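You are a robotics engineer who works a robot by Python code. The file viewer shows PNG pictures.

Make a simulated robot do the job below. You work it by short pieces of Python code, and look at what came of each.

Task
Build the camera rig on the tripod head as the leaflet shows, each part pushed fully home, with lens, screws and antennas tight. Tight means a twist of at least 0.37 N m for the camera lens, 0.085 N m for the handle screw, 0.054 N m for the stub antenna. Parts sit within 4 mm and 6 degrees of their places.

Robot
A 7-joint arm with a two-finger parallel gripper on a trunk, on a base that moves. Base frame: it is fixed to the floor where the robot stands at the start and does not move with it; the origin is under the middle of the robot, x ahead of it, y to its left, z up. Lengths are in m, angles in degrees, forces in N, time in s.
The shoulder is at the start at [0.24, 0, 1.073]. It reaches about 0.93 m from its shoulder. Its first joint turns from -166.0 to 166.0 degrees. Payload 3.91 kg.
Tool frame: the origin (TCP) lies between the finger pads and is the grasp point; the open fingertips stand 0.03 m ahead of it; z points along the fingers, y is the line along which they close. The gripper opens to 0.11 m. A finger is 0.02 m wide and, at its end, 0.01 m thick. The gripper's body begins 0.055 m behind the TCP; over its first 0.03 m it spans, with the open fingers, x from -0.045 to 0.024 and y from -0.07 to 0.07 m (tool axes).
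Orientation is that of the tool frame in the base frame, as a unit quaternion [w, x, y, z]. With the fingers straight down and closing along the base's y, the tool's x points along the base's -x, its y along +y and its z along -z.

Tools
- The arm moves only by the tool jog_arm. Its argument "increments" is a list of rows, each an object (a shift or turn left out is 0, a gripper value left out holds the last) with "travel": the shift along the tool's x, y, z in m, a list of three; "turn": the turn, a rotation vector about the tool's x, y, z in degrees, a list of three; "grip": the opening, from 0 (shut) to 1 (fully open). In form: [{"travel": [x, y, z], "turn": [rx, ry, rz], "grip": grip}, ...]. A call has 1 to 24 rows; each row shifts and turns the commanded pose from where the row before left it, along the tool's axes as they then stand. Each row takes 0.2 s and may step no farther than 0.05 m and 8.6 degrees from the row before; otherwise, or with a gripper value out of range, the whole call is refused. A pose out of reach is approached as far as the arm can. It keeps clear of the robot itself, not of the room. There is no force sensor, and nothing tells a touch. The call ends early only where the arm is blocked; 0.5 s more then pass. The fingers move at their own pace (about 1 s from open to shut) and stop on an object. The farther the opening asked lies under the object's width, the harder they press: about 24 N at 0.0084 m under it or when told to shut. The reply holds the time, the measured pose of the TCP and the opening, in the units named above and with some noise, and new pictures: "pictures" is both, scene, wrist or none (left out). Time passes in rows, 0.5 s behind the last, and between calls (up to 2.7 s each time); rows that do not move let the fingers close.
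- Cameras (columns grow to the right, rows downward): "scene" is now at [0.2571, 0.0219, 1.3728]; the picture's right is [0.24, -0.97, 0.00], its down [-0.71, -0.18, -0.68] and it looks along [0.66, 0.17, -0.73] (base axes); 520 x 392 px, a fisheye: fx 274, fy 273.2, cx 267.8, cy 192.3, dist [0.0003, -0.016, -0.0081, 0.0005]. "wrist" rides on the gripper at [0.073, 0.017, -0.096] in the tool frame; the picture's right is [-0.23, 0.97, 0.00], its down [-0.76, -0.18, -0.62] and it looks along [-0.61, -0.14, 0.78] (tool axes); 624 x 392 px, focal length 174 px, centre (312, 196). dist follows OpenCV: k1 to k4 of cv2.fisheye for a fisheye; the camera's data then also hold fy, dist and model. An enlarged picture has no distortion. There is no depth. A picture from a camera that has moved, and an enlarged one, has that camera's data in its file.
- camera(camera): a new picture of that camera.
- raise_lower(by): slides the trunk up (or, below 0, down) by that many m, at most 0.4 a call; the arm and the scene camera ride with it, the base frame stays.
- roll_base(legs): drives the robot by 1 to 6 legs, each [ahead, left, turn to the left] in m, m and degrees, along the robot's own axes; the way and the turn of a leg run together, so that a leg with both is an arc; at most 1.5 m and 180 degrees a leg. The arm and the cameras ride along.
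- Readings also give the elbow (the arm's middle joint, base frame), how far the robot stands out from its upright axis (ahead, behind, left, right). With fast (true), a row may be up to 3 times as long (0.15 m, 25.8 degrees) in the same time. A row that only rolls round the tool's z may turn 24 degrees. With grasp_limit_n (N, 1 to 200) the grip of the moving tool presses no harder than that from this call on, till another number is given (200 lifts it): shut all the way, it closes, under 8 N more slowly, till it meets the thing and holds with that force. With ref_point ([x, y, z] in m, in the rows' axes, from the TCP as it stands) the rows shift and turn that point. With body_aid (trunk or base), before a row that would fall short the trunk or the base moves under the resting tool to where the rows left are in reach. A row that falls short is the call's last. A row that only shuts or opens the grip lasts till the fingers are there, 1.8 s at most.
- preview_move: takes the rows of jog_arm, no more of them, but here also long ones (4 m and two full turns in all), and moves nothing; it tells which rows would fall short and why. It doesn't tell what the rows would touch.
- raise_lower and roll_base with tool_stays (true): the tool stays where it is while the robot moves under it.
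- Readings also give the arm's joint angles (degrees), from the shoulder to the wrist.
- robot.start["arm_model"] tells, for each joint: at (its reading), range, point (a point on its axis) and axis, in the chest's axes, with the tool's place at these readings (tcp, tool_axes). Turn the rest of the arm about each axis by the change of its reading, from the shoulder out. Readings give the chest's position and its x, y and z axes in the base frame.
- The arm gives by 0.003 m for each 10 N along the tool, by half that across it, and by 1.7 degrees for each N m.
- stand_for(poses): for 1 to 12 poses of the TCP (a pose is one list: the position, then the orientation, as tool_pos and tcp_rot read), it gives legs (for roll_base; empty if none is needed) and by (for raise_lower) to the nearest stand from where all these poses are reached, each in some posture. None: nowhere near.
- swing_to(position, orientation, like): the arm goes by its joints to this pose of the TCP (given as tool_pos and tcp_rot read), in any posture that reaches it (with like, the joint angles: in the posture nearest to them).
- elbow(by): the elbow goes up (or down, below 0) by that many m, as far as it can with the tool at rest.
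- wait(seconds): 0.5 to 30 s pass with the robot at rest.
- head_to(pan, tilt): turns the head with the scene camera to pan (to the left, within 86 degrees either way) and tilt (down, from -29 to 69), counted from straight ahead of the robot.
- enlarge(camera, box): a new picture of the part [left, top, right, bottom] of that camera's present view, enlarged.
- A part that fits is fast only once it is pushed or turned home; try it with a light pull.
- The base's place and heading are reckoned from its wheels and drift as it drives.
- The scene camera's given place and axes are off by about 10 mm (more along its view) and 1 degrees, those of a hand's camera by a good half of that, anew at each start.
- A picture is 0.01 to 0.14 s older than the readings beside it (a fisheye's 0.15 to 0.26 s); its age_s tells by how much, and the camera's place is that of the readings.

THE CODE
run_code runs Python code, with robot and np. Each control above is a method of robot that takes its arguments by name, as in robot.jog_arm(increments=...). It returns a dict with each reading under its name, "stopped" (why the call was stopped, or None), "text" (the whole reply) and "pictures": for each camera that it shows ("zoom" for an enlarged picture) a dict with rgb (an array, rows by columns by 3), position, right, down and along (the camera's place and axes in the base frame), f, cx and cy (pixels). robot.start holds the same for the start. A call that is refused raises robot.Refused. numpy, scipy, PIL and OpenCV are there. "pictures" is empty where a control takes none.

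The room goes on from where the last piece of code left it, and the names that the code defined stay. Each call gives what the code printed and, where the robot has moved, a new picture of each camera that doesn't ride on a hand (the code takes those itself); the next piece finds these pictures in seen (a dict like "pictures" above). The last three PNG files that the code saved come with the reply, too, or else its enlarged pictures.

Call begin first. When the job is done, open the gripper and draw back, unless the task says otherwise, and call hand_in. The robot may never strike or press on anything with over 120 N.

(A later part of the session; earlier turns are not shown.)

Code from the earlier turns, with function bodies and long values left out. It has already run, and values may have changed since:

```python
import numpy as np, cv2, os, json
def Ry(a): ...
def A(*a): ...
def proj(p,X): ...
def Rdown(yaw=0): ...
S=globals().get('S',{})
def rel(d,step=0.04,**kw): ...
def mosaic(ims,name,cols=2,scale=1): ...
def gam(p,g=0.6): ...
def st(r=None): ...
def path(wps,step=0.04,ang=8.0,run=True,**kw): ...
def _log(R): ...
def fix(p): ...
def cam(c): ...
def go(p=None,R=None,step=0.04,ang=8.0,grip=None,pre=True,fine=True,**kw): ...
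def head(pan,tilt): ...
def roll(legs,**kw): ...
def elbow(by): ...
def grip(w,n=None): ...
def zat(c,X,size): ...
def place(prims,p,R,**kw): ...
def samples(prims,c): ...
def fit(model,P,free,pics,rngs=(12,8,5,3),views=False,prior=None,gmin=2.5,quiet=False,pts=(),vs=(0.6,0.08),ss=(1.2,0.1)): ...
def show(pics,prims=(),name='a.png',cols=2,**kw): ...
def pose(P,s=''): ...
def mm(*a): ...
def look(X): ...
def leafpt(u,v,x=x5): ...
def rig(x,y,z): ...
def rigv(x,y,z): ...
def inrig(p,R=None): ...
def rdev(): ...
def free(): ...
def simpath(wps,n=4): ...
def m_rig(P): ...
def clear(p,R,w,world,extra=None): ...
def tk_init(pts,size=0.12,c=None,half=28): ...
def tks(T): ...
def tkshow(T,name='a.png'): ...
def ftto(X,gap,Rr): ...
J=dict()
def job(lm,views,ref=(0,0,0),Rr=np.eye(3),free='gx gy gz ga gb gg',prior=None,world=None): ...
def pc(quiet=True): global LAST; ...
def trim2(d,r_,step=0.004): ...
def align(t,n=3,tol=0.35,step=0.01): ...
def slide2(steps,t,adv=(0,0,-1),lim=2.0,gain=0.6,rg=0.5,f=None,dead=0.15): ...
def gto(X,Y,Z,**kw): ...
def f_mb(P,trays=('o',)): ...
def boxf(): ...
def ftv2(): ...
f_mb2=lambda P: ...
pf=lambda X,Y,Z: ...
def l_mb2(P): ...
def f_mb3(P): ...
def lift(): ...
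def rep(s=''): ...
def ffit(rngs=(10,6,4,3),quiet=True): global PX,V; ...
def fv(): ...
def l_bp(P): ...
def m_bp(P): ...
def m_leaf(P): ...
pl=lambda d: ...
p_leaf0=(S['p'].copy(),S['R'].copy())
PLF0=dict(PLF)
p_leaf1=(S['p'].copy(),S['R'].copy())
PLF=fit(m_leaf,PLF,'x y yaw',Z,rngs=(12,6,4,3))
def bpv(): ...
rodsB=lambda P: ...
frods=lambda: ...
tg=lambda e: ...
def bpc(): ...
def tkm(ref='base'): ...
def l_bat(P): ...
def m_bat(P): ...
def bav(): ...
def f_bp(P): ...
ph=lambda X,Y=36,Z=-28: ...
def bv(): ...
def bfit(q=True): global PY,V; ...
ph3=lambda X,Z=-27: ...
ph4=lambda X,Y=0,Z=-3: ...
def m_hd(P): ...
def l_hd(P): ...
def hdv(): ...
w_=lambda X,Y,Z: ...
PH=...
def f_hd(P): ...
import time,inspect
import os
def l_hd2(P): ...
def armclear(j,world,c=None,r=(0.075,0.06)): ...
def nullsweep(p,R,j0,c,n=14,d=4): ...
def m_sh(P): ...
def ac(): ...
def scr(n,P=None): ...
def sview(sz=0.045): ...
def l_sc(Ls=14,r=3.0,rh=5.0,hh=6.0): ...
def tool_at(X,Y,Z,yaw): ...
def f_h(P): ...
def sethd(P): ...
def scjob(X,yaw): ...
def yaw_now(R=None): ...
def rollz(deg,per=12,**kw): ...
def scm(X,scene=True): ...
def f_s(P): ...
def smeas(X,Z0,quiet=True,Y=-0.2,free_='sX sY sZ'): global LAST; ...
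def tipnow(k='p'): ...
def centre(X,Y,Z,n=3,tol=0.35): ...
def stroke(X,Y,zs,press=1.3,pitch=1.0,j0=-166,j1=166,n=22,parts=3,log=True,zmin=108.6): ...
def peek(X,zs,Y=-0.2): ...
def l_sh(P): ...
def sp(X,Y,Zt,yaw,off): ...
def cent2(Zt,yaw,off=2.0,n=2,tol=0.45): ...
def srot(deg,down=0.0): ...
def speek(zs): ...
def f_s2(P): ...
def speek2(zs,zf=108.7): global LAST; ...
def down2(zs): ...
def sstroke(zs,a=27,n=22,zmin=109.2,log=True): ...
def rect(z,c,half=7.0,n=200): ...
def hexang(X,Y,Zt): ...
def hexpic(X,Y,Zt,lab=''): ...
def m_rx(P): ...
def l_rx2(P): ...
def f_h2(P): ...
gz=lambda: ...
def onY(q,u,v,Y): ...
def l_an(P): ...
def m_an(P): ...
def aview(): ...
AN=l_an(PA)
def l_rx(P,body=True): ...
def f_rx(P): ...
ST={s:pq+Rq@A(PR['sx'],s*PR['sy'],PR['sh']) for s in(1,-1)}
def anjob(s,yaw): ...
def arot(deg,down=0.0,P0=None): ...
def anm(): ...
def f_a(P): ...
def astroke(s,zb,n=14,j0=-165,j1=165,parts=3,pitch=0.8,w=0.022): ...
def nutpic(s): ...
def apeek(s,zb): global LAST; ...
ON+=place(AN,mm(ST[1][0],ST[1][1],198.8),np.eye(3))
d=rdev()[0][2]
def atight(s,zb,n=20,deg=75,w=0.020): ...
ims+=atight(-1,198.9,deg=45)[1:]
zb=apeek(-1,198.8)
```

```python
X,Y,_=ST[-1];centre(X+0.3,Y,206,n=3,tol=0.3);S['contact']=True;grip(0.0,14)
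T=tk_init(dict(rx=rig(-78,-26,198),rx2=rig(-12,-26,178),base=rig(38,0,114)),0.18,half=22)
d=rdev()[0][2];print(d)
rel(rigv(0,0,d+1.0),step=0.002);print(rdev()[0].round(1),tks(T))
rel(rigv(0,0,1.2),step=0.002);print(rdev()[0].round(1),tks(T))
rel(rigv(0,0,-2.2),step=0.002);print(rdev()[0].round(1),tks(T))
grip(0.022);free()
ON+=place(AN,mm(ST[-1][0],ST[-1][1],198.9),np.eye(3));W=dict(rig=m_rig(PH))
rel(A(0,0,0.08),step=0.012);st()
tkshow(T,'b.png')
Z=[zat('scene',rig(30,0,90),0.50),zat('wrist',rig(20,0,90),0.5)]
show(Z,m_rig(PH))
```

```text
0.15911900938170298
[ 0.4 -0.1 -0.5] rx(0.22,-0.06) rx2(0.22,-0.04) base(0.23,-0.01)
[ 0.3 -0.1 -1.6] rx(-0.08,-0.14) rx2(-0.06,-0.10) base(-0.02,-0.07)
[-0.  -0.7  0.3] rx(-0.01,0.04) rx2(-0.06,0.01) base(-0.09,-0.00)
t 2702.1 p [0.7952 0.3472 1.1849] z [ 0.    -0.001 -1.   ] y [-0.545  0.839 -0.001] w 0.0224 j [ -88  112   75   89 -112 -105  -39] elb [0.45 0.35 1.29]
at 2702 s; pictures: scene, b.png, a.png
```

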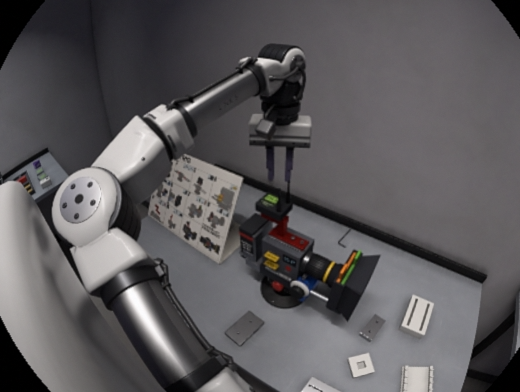

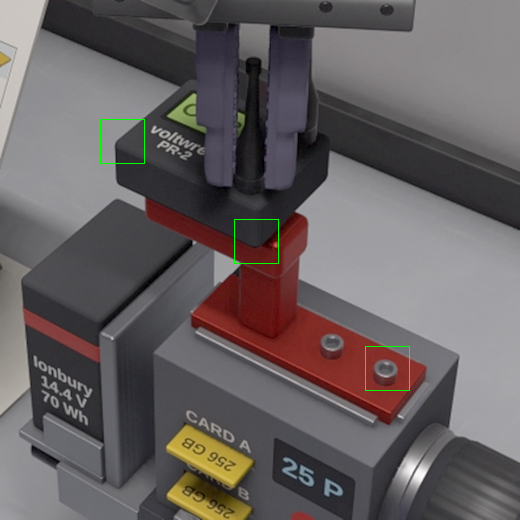

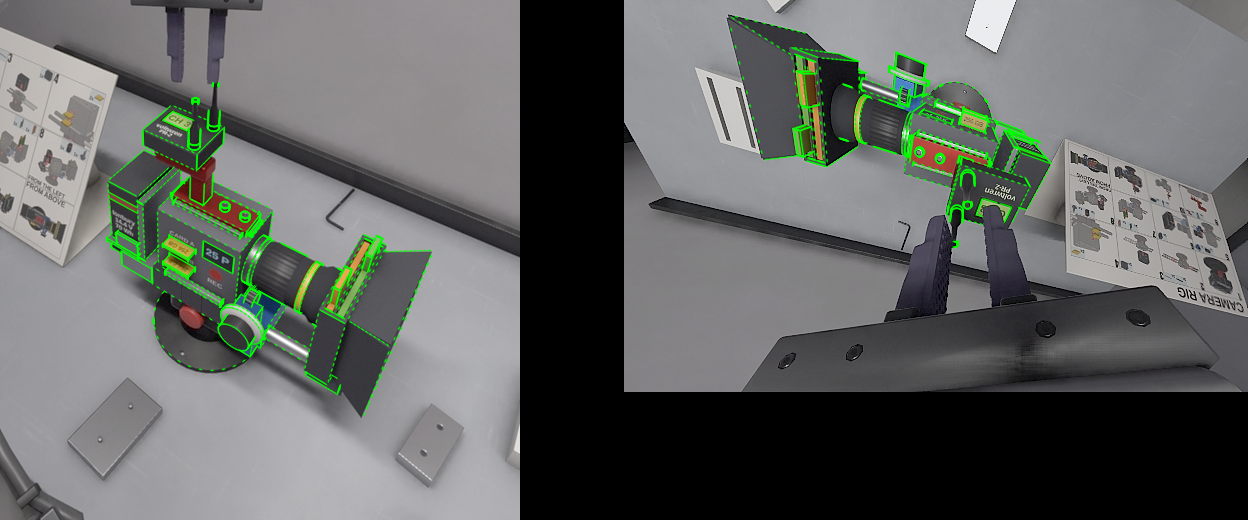

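```python
print({k:round(v,1) for k,v in PLF0.items() if k!='_corr'});print({k:round(v,1) for k,v in PLF.items() if k!='_corr'})
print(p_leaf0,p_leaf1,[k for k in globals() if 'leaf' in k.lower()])
s0=dict(robot.start['pictures']['scene']);s0['cam']='scene';fix(s0)
s1=cam('scene')
def ortho(p,z=0.752,x0=0.5,x1=1.25,y0=-0.4,y1=1.0,res=0.001):
    xs=np.arange(x1,x0,-res);ys=np.arange(y1,y0,-res);X=np.stack([np.repeat(xs[:,None],len(ys),1),np.repeat(ys[None],len(xs),0),np.full((len(xs),len(ys)),z)],-1)
    uv=proj(p,X.reshape(-1,3)).reshape(len(xs),len(ys),2).astype(np.float32)-0.5
    return cv2.remap(np.asarray(p['rgb']),uv[...,0],uv[...,1],cv2.INTER_CUBIC)
mosaic([gam(ortho(s0)),gam(ortho(s1))],'a.png',1)
print(os.listdir('keep'))
```

```text
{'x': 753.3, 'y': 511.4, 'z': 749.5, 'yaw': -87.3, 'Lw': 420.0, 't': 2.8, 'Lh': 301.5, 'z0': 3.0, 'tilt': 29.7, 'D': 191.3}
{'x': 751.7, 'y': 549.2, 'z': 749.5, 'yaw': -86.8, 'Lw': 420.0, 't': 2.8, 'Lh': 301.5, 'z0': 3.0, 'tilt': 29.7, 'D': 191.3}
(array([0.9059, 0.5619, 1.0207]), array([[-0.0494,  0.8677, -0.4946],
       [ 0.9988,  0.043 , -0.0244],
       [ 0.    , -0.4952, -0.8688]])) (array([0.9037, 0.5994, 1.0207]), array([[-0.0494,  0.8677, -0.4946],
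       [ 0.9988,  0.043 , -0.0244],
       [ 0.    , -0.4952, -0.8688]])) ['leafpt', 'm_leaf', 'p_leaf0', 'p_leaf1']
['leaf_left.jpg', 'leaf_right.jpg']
at 2702 s; pictures: a.png
```

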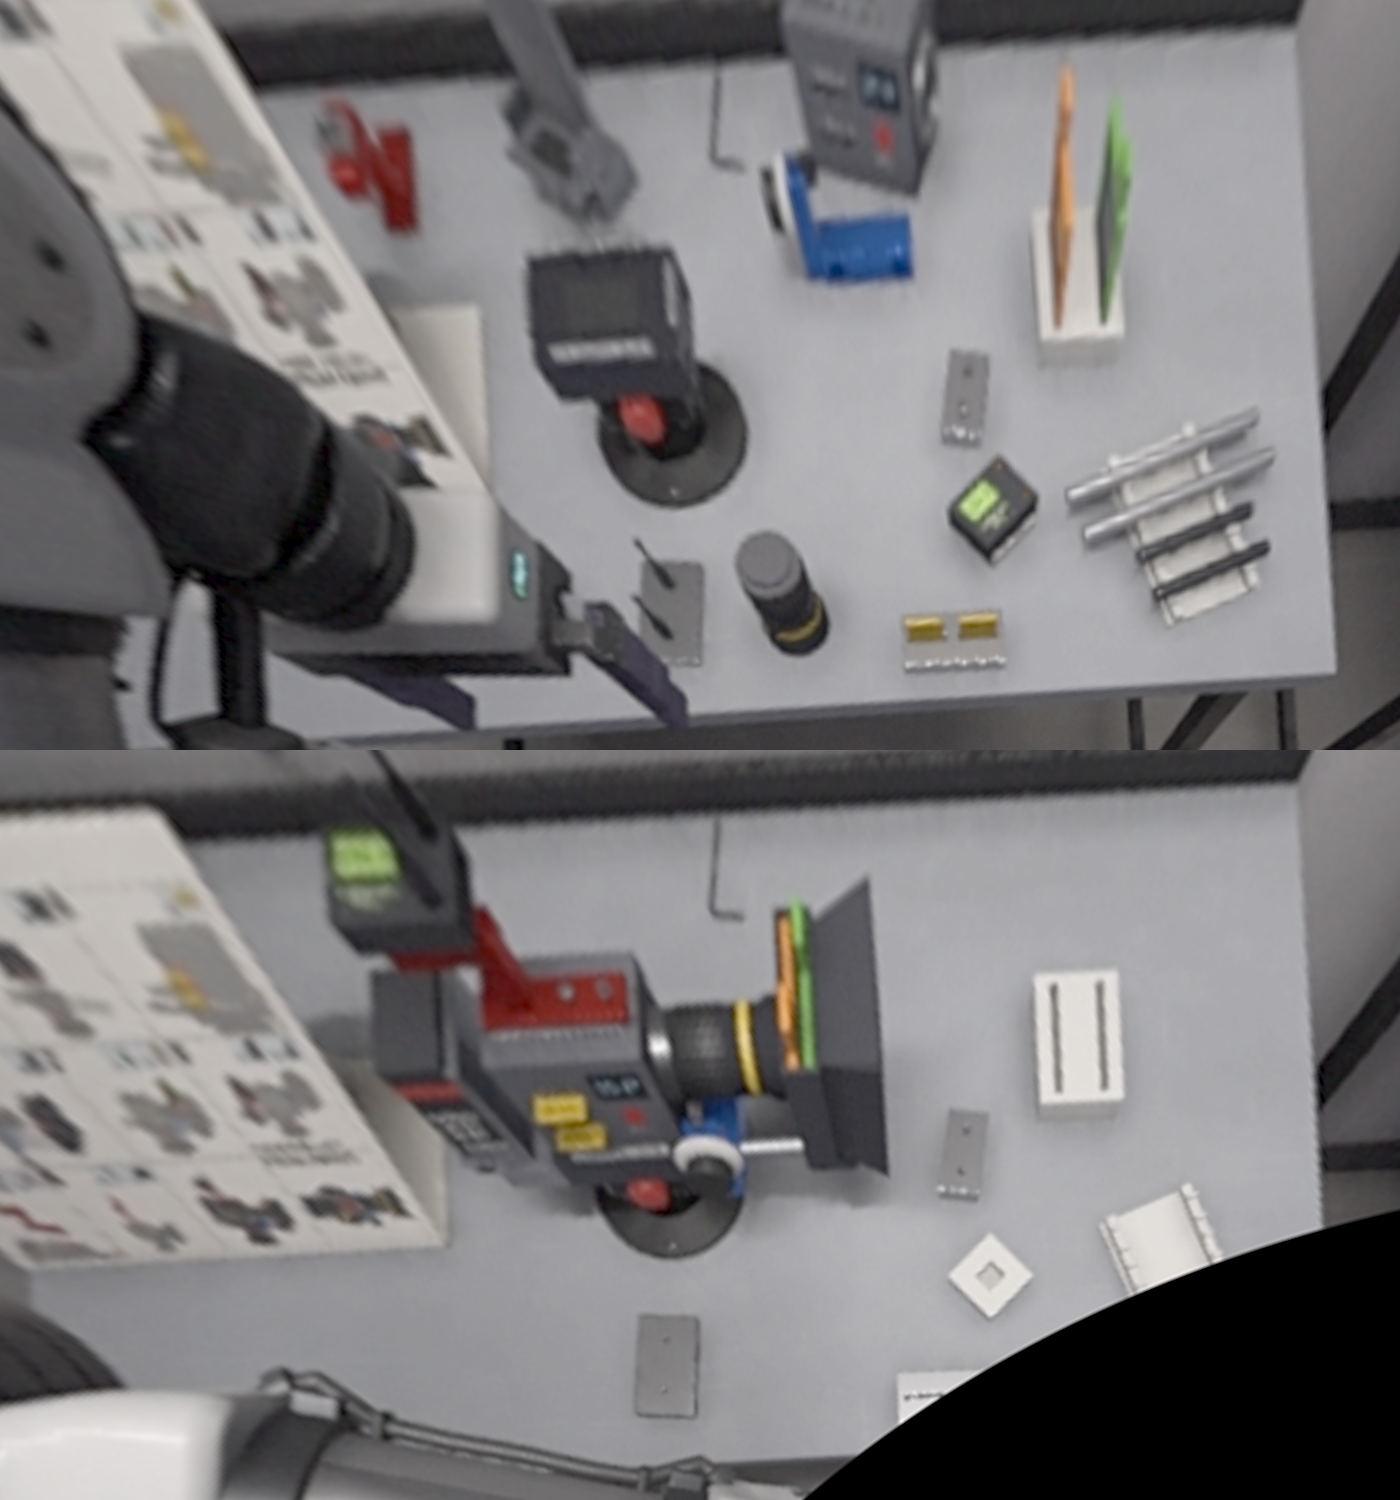

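```python
groups=[]
for i,m in enumerate(ON):
    key=tuple((m['p']*1000).round(2))+tuple(m['R'].round(5).ravel())
    if groups and groups[-1][0]==key: groups[-1][1].append(i)
    else: groups.append([key,[i]])
for k,ix in groups: print(ix[0],ix[-1],k[:3],np.degrees(_log(np.array(k[3:]).reshape(3,3))).round(2))
print(len(m_rig(PH))-len(ON))
go(A(0.70,0.30,1.19),Rdown(3));go(A(0.70,0.20,1.10),Rdown(3));st();print(ac(),clear(S['p'],S['R'],0.022,W))
Zi=[zat('wrist',rig(130,0,30),0.25),zat('wrist',rig(-20,0,50),0.25)]
go(A(0.72,0.05,1.18),Rdown(3));look(rig(60,0,50))
Zi+=[zat('scene',rig(140,0,30),0.22),zat('scene',rig(-30,0,40),0.22)]
show(Zi,m_rig(PH))
```

```text
0 20 (np.float64(0.0), np.float64(-0.2), np.float64(0.0)) [0. 0. 0.]
21 21 (np.float64(-19.8), np.float64(-52.2), np.float64(30.2)) [90.  0.  0.]
22 22 (np.float64(-19.8), np.float64(-52.2), np.float64(62.1)) [90.  0.  0.]
23 29 (np.float64(153.1), np.float64(-0.2), np.float64(52.1)) [ -0. -90.  -0.]
30 38 (np.float64(78.0), np.float64(-0.3), np.float64(-20.4)) [0.6 0.  0. ]
39 66 (np.float64(152.7), np.float64(0.0), np.float64(-20.5)) [0. 0. 0.]
67 76 (np.float64(160.6), np.float64(0.0), np.float64(102.1)) [  0.   0. 180.]
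77 86 (np.float64(171.6), np.float64(0.0), np.float64(102.1)) [0. 0. 0.]
87 100 (np.float64(-60.5), np.float64(-0.2), np.float64(-20.3)) [-0.65 -0.25 -0.3 ]
101 109 (np.float64(-109.08), np.float64(0.48), np.float64(-0.52)) [-0.65 -0.25 -0.3 ]
110 119 (np.float64(-0.55), np.float64(-0.11), np.float64(100.26)) [0.22 0.   0.45]
120 121 (np.float64(0.0), np.float64(0.0), np.float64(0.0)) [0. 0. 0.]
122 131 (np.float64(-45.5), np.float64(-0.55), np.float64(198.37)) [ 0.19 -0.    0.11]
132 136 (np.float64(-19.36), np.float64(18.48), np.float64(198.8)) [0. 0. 0.]
137 141 (np.float64(-19.28), np.float64(-19.52), np.float64(198.9)) [0. 0. 0.]
20
t 2706.1 p [0.6998 0.2006 1.1001] z [-0.001 -0.002 -1.   ] y [-0.054  0.999 -0.002] w 0.0224 j [ -99  105   69  128 -115  -96  -35] elb [0.38 0.36 1.25] 
{'upper': 326, 'fore': 187} {}
at 2710 s; pictures: scene, a.png
```

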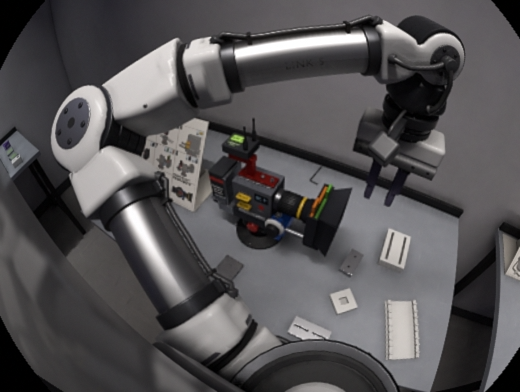

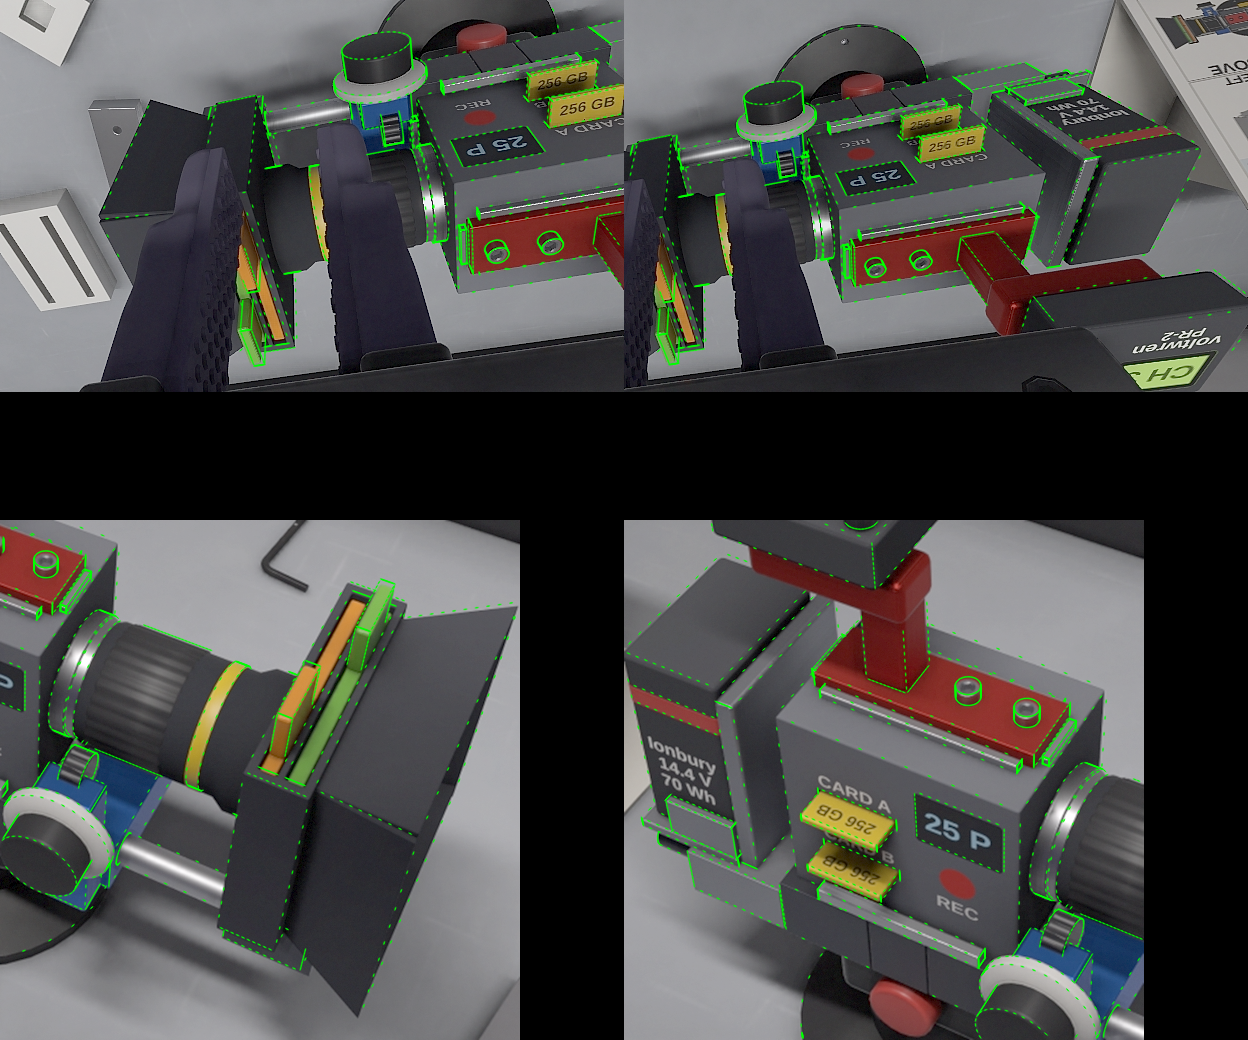

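```python
PARTS=dict(cA=(22,22),cB=(21,21),lens=(23,29),ff=(30,38),mb=(39,66),to=(67,76),tg=(77,86),bp=(87,100),bat=(101,109))
nb=len(m_rig(PH))-len(ON);ON0=list(ON)
def f_all(P):
    hp,hR=pose(P);base=m_rig(P)[:nb];L=list(ON0)
    for k,(a,b) in PARTS.items():
        d=mm(P[k+'X'],P[k+'Y'],P[k+'Z']);Rr=Ry(P.get(k+'b',0))
        for i in range(a,b+1): L[i]=dict(L[i],p=L[i]['p']+d,R=Rr@L[i]['R'])
    return base+place(L,hp,hR)
P=dict(PH);fr=[];pr={}
for k in PARTS:
    for s in'XYZ': P[k+s]=0;fr.append(k+s);pr[k+s]=1.5
for k in('ff','mb','bp','bat'): P[k+'b']=0;fr.append(k+'b');pr[k+'b']=1
P=fit(f_all,P,fr,Zi,rngs=(6,4,3),views=True,prior=pr,vs=(1.2,.1),gmin=1.5,quiet=True)
for k in PARTS: print(k,[round(P[k+s],1) for s in'XYZ'],round(P.get(k+'b',0),2))
print(P['_corr'])
mosaic([gam(z) for z in Zi[2:]],'a.png',2,1.6)
```

```text
cA [0.1, -0.2, -0.1] 0
cB [0.1, -0.1, -0.0] 0
lens [0.2, -0.6, 0.8] 0
ff [0.4, 0.2, 0.5] 0.01
mb [-0.0, -0.2, 0.2] 0.22
to [0.3, -1.2, -0.2] 0
tg [0.8, -1.2, -0.2] 0
bp [0.2, -0.2, 0.1] -0.09
bat [0.5, 0.1, -0.2] -0.16
{('s', 76, 1822): array([-0.1645, -0.6134,  1.4658, -0.0147, -0.0028,  0.0408]), ('v', 1820): array([ 0.0354,  0.5414,  0.0462, -0.0618, -0.0187,  0.1155]), ('v', 1822): array([0., 0., 0., 0., 0., 0.])}
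at 2710 s; pictures: a.png
```

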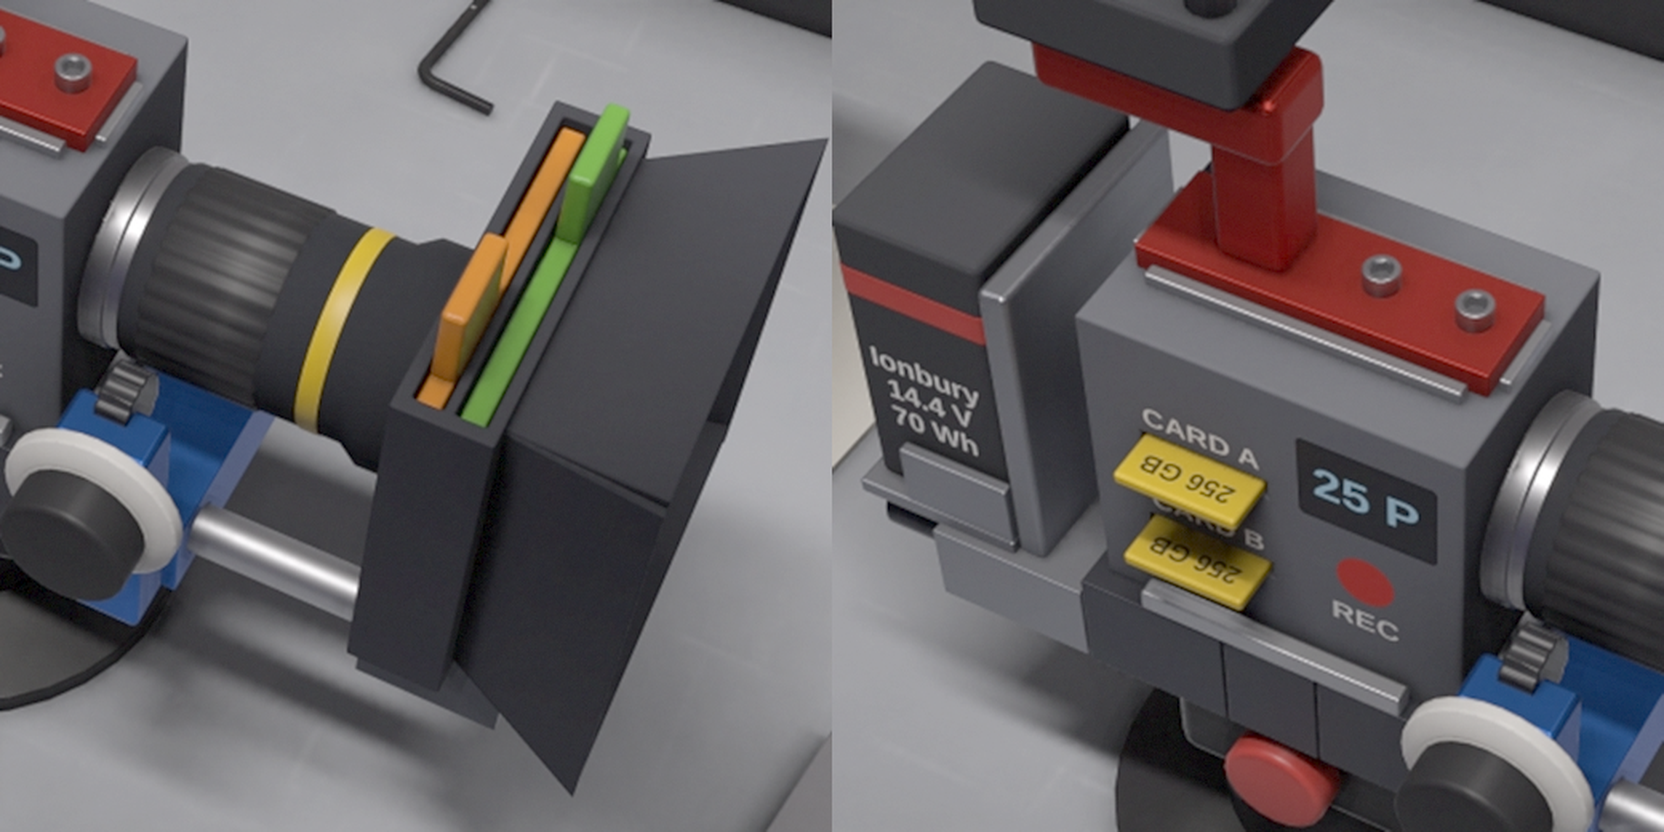

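```python
go(A(0.74,0.08,1.26),Rdown(-30));elbow(0.1);st();print(ac())
roll([[0.10,0.25,0]]);st();print(ac())
head(25,40)
Z=[zat('wrist',rig(20,0,80),0.45),zat('scene',rig(20,0,80),0.45)]
P1=fit(m_rig,PH,'x y z yaw',Z,rngs=(20,12,8,4,3),prior=dict(z=.7,yaw=.5),views=True,gmin=1.5)
show(Z,m_rig(P1))
```

```text
t 2713.5 p [0.7398 0.0793 1.26  ] z [ 0.     0.001 -1.   ] y [0.499 0.866 0.001] w 0.0224 j [ -74  115   53  111 -129 -111  -22] elb [0.52 0.32 1.32] 
{'upper': 262, 'fore': 269}
None []
base [0.2627, 0.2642, 0.4]
t 2717.3 p [0.8383 0.3235 1.2605] z [-0.     0.003 -1.   ] y [0.508 0.861 0.002] w 0.0224 j [ -74  115   53  111 -129 -111  -22] elb [0.62 0.57 1.32] 
{'upper': 185, 'fore': 228}
fit n 4694 med 0.36 inl 0.9 | x=819.45(0.60) y=326.38(0.58) z=868.73(0.50) yaw=-86.90(0.08)
   ('s', 78, 1826) [ 0.11 -0.37  0.46  0.01  0.   -0.02]
   ('v', 1826) [-0.03  0.09  0.12 -0.02 -0.    0.01]
at 2719 s; pictures: scene, a.png
```

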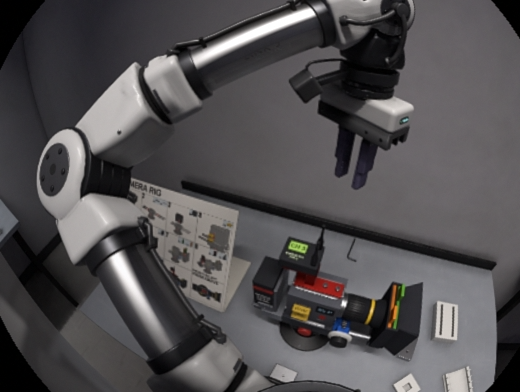

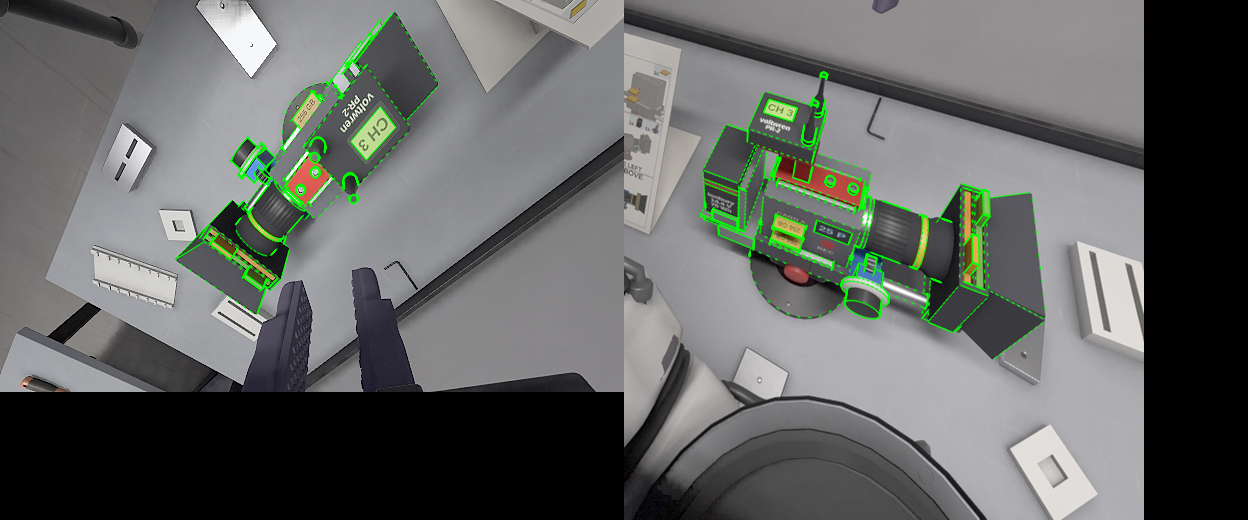

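```python
for k in('x','y','z','yaw'): PH[k]=P1[k]
hp,hR=pose(PH);W=dict(rig=m_rig(PH))
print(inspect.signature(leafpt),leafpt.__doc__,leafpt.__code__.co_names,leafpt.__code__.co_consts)
pl,Rl=p_leaf1
pre=pl-Rl[:,2]*0.12
simpath([(A(0.88,0.55,1.24),Rdown(-87)),(pre,Rl)],4)
print(path([(A(0.88,0.55,1.24),Rdown(-87)),(pre,Rl)],run=False))
for p in(pl,p_leaf0[0]): print(clear(p,Rl,0.04,W))
```

```text
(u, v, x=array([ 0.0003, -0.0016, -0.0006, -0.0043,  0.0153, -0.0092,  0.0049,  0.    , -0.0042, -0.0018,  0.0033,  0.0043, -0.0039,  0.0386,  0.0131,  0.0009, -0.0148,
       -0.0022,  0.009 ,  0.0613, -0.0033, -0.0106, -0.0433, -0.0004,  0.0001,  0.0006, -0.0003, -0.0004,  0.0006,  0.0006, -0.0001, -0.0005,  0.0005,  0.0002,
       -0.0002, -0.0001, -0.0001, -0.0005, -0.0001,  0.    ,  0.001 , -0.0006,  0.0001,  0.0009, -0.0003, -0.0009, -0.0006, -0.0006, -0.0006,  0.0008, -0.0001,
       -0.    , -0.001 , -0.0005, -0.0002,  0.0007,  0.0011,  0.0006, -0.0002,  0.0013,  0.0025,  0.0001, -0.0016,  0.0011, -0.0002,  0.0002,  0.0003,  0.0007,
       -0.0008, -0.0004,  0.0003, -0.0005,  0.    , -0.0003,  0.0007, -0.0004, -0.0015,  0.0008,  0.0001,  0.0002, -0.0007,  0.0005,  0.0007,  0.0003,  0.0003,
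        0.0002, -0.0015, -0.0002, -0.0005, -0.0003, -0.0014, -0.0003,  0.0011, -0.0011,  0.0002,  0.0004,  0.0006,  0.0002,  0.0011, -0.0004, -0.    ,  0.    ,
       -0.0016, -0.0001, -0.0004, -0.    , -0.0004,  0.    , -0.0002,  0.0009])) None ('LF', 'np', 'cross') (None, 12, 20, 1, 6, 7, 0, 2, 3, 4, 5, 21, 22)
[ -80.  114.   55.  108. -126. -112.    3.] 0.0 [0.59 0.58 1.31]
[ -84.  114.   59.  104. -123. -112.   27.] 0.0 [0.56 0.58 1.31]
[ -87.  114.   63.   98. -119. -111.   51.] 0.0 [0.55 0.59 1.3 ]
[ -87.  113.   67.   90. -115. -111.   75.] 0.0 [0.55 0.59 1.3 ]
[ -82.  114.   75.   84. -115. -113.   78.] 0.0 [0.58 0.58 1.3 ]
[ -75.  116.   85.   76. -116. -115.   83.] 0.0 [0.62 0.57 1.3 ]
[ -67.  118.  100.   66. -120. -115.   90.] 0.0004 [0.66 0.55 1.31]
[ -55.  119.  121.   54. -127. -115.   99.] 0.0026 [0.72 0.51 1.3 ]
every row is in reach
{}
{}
at 2719 s; pictures: scene
```

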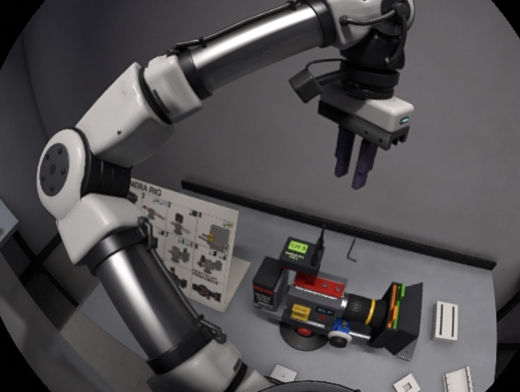

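```python
grip(0.04,20)
go(A(0.88,0.55,1.22),Rdown(-87));st();print(ac())
Zl=[zat('wrist',A(0.86,0.62,0.95),0.35)]
pre=pl-Rl[:,2]*0.075
go(pre,Rl);st();print(ac())
head(33,38)
Zl+=[zat('wrist',A(0.88,0.61,0.98),0.22),zat('scene',A(0.85,0.62,0.92),0.36)]
PLn=fit(m_leaf,dict(PLF,x=PLF['x']+2,y=PLF['y']-1),'x y yaw',Zl,rngs=(16,10,6,4,3),views=True,gmin=1.5)
show(Zl,m_leaf(PLn),cols=3)
print(inrig(mm(PLn['x'],PLn['y'],749.5)))
```

```text
t 2722.9 p [0.8799 0.5498 1.2201] z [ 0.002 -0.001 -1.   ] y [0.999 0.052 0.002] w 0.0406 j [ -87  110   66   93 -113 -111   73] elb [0.55 0.6  1.28] 
{'upper': 209, 'fore': 272}
t 2724.9 p [0.9405 0.6011 1.0859] z [-0.492 -0.024 -0.87 ] y [ 0.869  0.047 -0.493] w 0.0406 j [ -64  113  106   65 -117 -116   90] elb [0.68 0.55 1.28] 
{'upper': 152, 'fore': 202}
fit n 176 med 0.41 inl 0.94 | x=756.36(0.69) y=549.08(0.75) yaw=-86.96(0.22)
   ('s', 79, 1830) [-0.09 -0.33 -0.32 -0.02  0.02 -0.01]
   ('v', 1828) [ 0.09  0.17 -0.08  0.01 -0.02 -0.01]
   ('v', 1830) [-0.07 -0.09  0.13 -0.   -0.01  0.01]
[-225.79  -50.94 -119.23]
at 2727 s; pictures: scene, a.png
```

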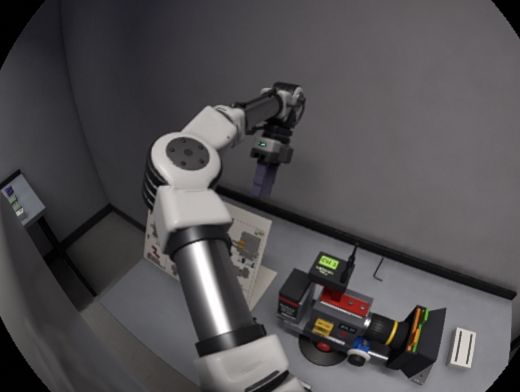

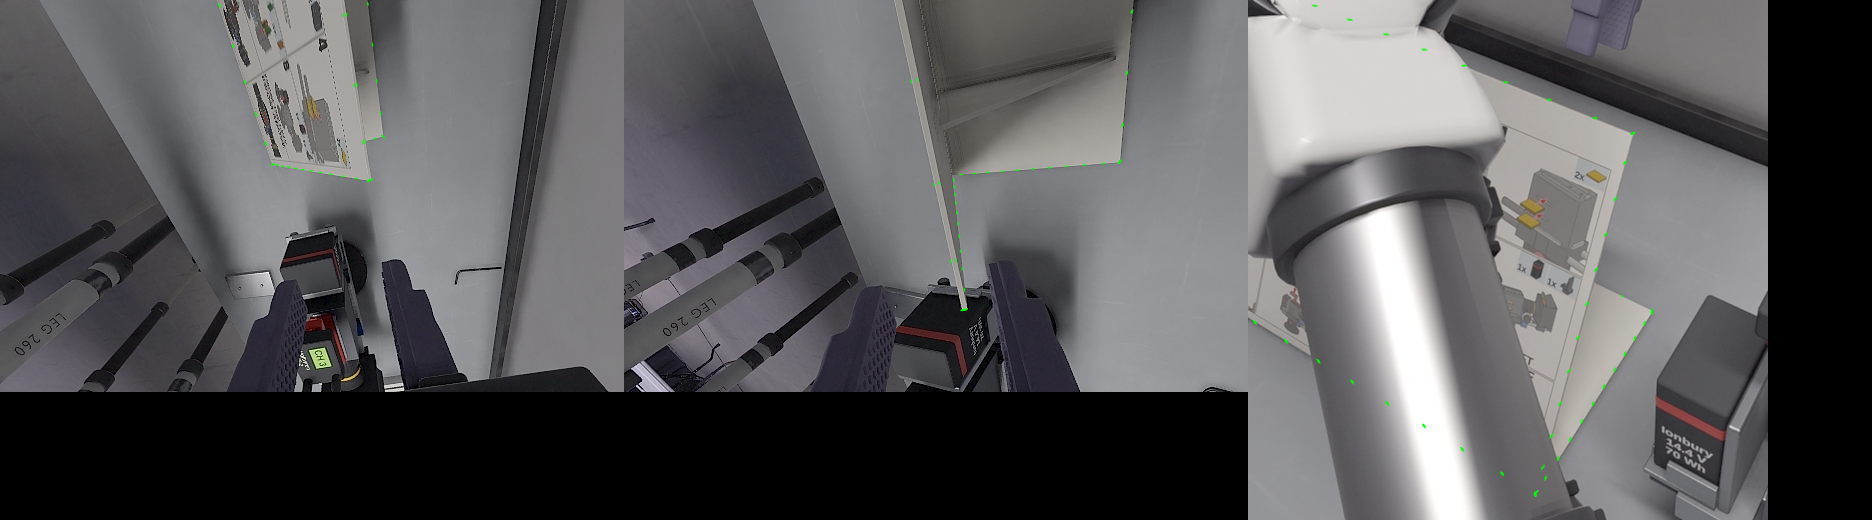

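```python
X_=np.vstack([samples([m],A(0.3,0.3,1.4))[0] for m in m_rig(PH) if m['e']]);print('rig reaches back to X',((X_-hp)@hR[:,0]).min()*1000)
p0,R0=pose(PLF);p1,R1=pose(PLn)
pg=p1+R1@R0.T@(pl-p0);Rg=R1@R0.T@Rl;print(pg,pl)
go(pg-Rg[:,2]*0.035,Rg,step=0.02)
Zl=[zat('wrist',pg+Rg[:,2]*0.03,0.12)]
go(pg,Rg,step=0.01);st();print(ac(),S['dev'].round(1))
Zl+=[zat('wrist',pg+Rg[:,2]*0.02,0.12),zat('scene',pg+Rg[:,2]*0.02,0.16)]
show(Zl,m_leaf(PLn),cols=3)
```

```text
rig reaches back to X -136.9655546594447
[0.9085 0.5989 1.0207] [0.9037 0.5994 1.0207]
t 2730.1 p [0.9087 0.599  1.0209] z [-0.493 -0.023 -0.87 ] y [ 0.869  0.046 -0.493] w 0.0406 j [ -70  110  108   76 -116 -108   86] elb [0.65 0.58 1.26] 
{'upper': 168, 'fore': 184} [0.7 0.2 0.7]
at 2730 s; pictures: scene, a.png
```

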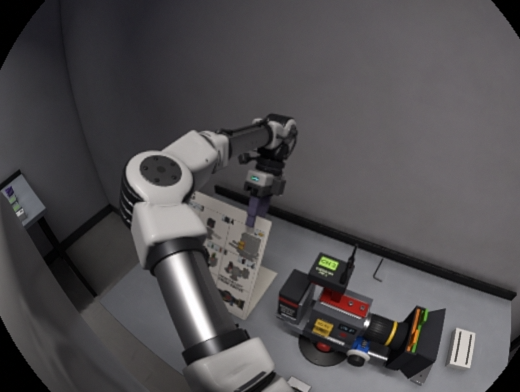

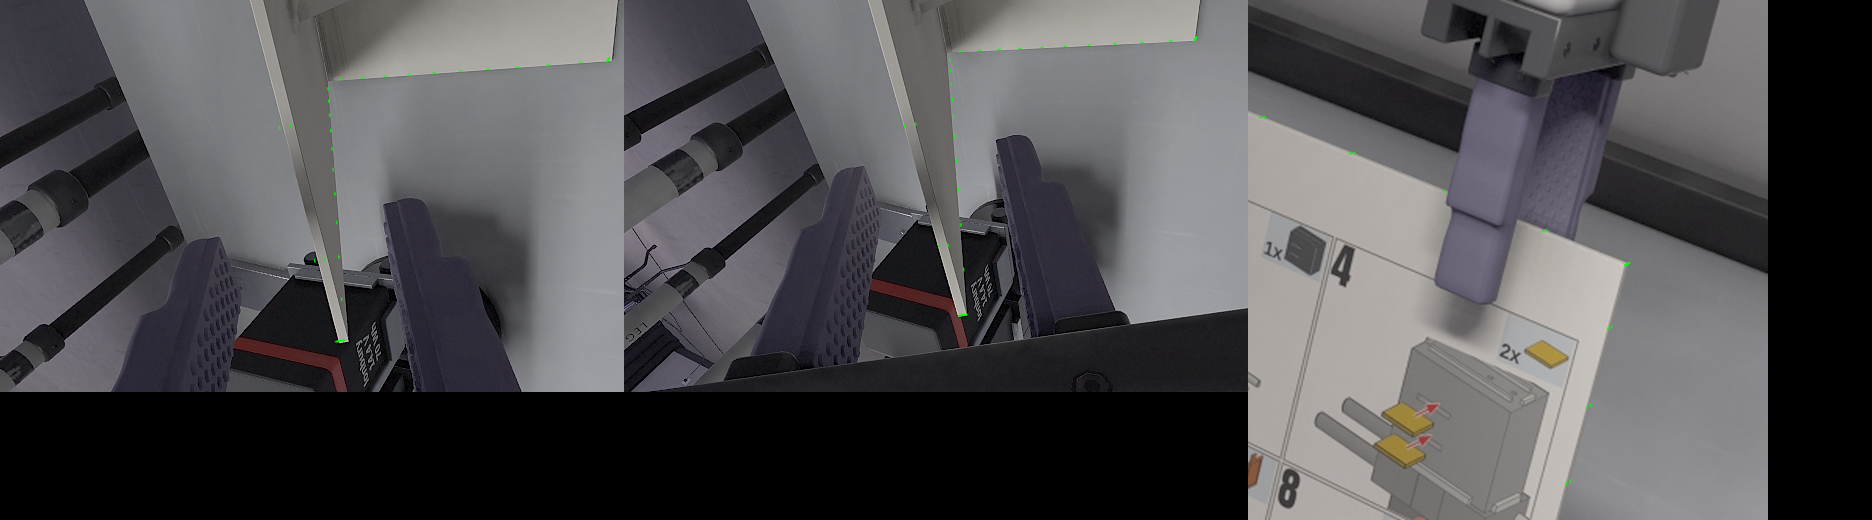

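```python
grip(0.012);S['contact']=True;print(grip(0.0,20),rdev())
rel(A(0,0,0.002),step=0.002);print(rdev())
tot=0
for s in(3,5,8,11,12):
    rel(rigv(s,0,0),step=0.003);tot+=s;d,r_=rdev();print(tot,d.round(1),r_.round(2),S['w'])
    if np.abs(d).max()>3: break
Zl=[zat('wrist',A(0.86,0.58,0.90),0.30),zat('scene',A(0.85,0.56,0.90),0.36)]
Pt=dict(PLn,y=PLn['y']-tot,x=PLn['x']+tot*0.055,pitch=0,roll=0)
show(Zl,m_leaf(Pt))
```

```text
0.0027 (array([-0.1482,  0.8541, -0.3533]), array([-0.1516,  0.0229,  0.0596]))
(array([-0.6138, -0.1464, -1.2763]), array([ 0.0956, -0.1255,  0.0428]))
3 [ 0.6  0.5 -0.2] [ 0.14 -0.03  0.16] 0.0027
8 [-0.   0.5 -0.2] [-0.11 -0.08 -0.03] 0.0027
16 [-0.3 -1.2 -1.4] [ 0.1   0.08 -0.11] 0.0027
27 [ 0.6 -1.1 -1.3] [ 0.15  0.13 -0.1 ] 0.0027
39 [ 0.1 -1.1 -2.4] [ 0.13  0.1  -0.11] 0.0027
at 2740 s; pictures: scene, a.png
```

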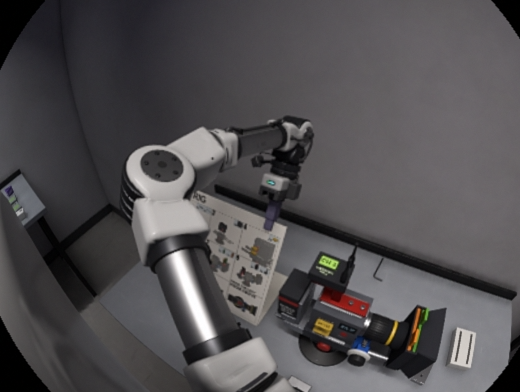

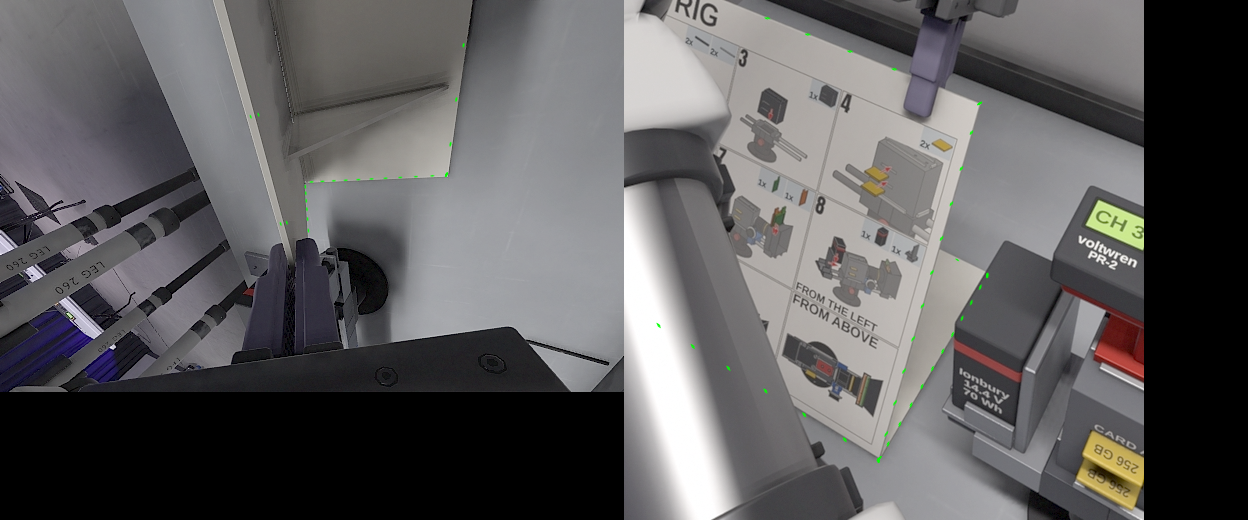

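```python
rel(rigv(0,-0.5,-2.2),step=0.002);print(rdev()[0].round(1))
grip(0.04);free()
Rg=S['R'].copy();go(S['p']-Rg[:,2]*0.07,Rg,step=0.015);st()
go(A(0.86,0.56,1.22),Rdown(-87));st();print(ac())
Zl=[zat('wrist',A(0.86,0.58,0.92),0.38)]
go(A(0.66,0.56,1.24),Rdown(-60));st();print(ac())
grip(0.11)
head(15,42)
Zl+=[zat('scene',A(0.85,0.52,0.90),0.40)]
PLe=fit(m_leaf,Pt,'x y yaw',Zl,rngs=(12,8,4,3),views=True,gmin=1.5);print(inrig(mm(PLe['x'],PLe['y'],749.5)))
show(Zl,m_leaf(PLe)+m_rig(PH))
```

```text
[ 0.  -0.6 -0.4]
t 2744.1 p [0.945  0.5614 1.0811] z [-0.496 -0.025 -0.868] y [ 0.867  0.045 -0.496] w 0.0395 j [ -63  113  105   70 -120 -114   84] elb [0.69 0.55 1.28] 
Traceback (most recent call last):
  File "code340", line 4, in <module>
    go(A(0.86,0.56,1.22),Rdown(-87));st();print(ac())
    ~~^^^^^^^^^^^^^^^^^^^^^^^^^^^^^^
Short: preview: would fall short: row 2 (row 2: the arm would meet the robot's body; short by 0.016 m and 3.0 degrees; another posture of the arm reaches the last pose; with body_aid the robot looks for a place from which the rows are in reach)
at 2744 s; pictures: scene
```

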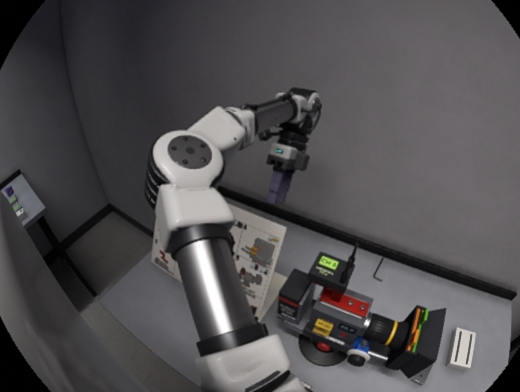

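```python
wp=[(A(0.945,0.56,1.09),Rdown(-87)),(A(0.88,0.56,1.18),Rdown(-87))]
t=path(wp,run=False);print(t)
if 'every row is in reach' in t:
    path(wp,step=0.025,ang=6);st();print(ac())
    Zl=[zat('wrist',A(0.86,0.58,0.92),0.38)]
    print(path([(A(0.68,0.56,1.20),Rdown(-70))],run=False));simpath([(A(0.68,0.56,1.20),Rdown(-70))],3)
```

```text
every row is in reach
t 2746.7 p [0.8782 0.5599 1.1818] z [ 0.005 -0.001 -1.   ] y [0.999 0.052 0.005] w 0.0395 j [ -91  111   72   96 -114 -104   75] elb [0.53 0.6  1.29] 
{'upper': 214, 'fore': 263}
would fall short: row 5 (row 5: the arm would meet the robot's body; short by 0.01 m and 1.0 degrees; another posture of the arm reaches the last pose; with body_aid the robot looks for a place from which the rows are in reach)
[-101.  109.   66.  106. -116. -106.   69.] 0.0 [0.47 0.6  1.28]
[-112.  109.   61.  113. -120. -107.   66.] 0.0 [0.41 0.59 1.28]
[-124.  109.   57.  118. -124. -108.   65.] 0.0 [0.34 0.56 1.28]
at 2747 s; pictures: scene, 7275_zoom.png
```

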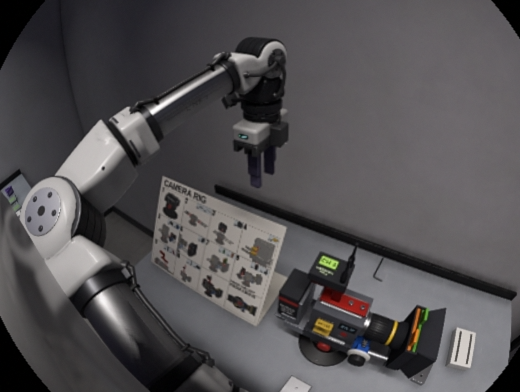

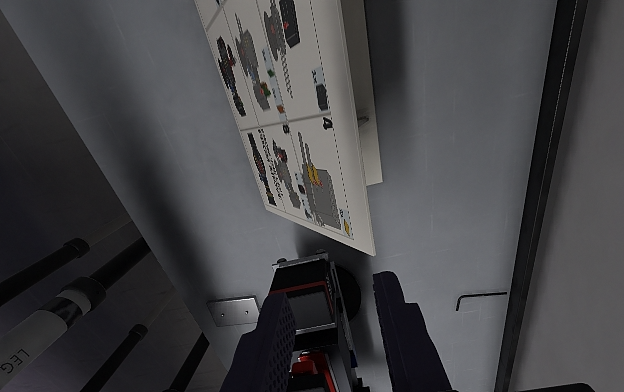

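```python
grip(0.11,200)
go(A(0.80,0.54,1.20),Rdown(-87));st();print(ac())
head(20,42)
Zl+=[zat('scene',A(0.85,0.52,0.90),0.40)]
PLe=fit(m_leaf,Pt,'x y yaw',Zl,rngs=(12,8,4,3),views=True,gmin=1.5);print(inrig(mm(PLe['x'],PLe['y'],749.5)))
Zf=[zat('scene',rig(140,0,30),0.22),zat('scene',rig(-50,0,30),0.22),zat('scene',rig(-20,0,180),0.2),zat('wrist',rig(-90,0,30),0.25)]
P=dict(PH);
for k in PARTS:
    for s in'XYZ': P[k+s]=0
for k in('ff','mb','bp','bat'): P[k+'b']=0
P=fit(f_all,P,fr,Zf,rngs=(6,4,3),views=True,prior=pr,vs=(1.2,.1),gmin=1.5,quiet=True)
for k in PARTS: print(k,[round(P[k+s],1) for s in'XYZ'],round(P.get(k+'b',0),2))
show(Zf,m_rig(PH))
mosaic([gam(zat('scene',rig(40,0,90),0.46)),gam(zat('scene',A(0.80,0.60,0.83),0.2))],'b.png',2,1.7)
```

```text
t 2750.2 p [0.8003 0.5401 1.2002] z [ 0.001 -0.002 -1.   ] y [0.999 0.051 0.001] w 0.1101 j [-102  110   63  108 -119 -107   72] elb [0.46 0.6  1.28] 
{'upper': 225, 'fore': 273}
fit n 145 med 0.44 inl 0.98 | x=759.06(0.95) y=510.09(0.98) yaw=-87.01(0.22)
   ('s', 80, 1846) [ 0.01 -0.18  0.13 -0.    0.   -0.01]
   ('v', 1844) [-0.    0.04 -0.09  0.   -0.01 -0.  ]
   ('v', 1846) [0. 0. 0. 0. 0. 0.]
[-186.7   -50.35 -119.23]
cA [0.2, -0.5, -0.2] 0
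cB [0.1, -0.5, -0.4] 0
lens [-0.0, 0.1, 0.1] 0
ff [0.1, 0.6, -0.0] 0.2
mb [-0.2, 0.0, 0.1] 0.17
to [0.1, -0.8, -0.5] 0
tg [0.6, -0.7, -0.4] 0
bp [0.2, -0.3, 0.0] -0.25
bat [0.4, -0.1, -0.5] -0.52
at 2752 s; pictures: scene, a.png, b.png
```

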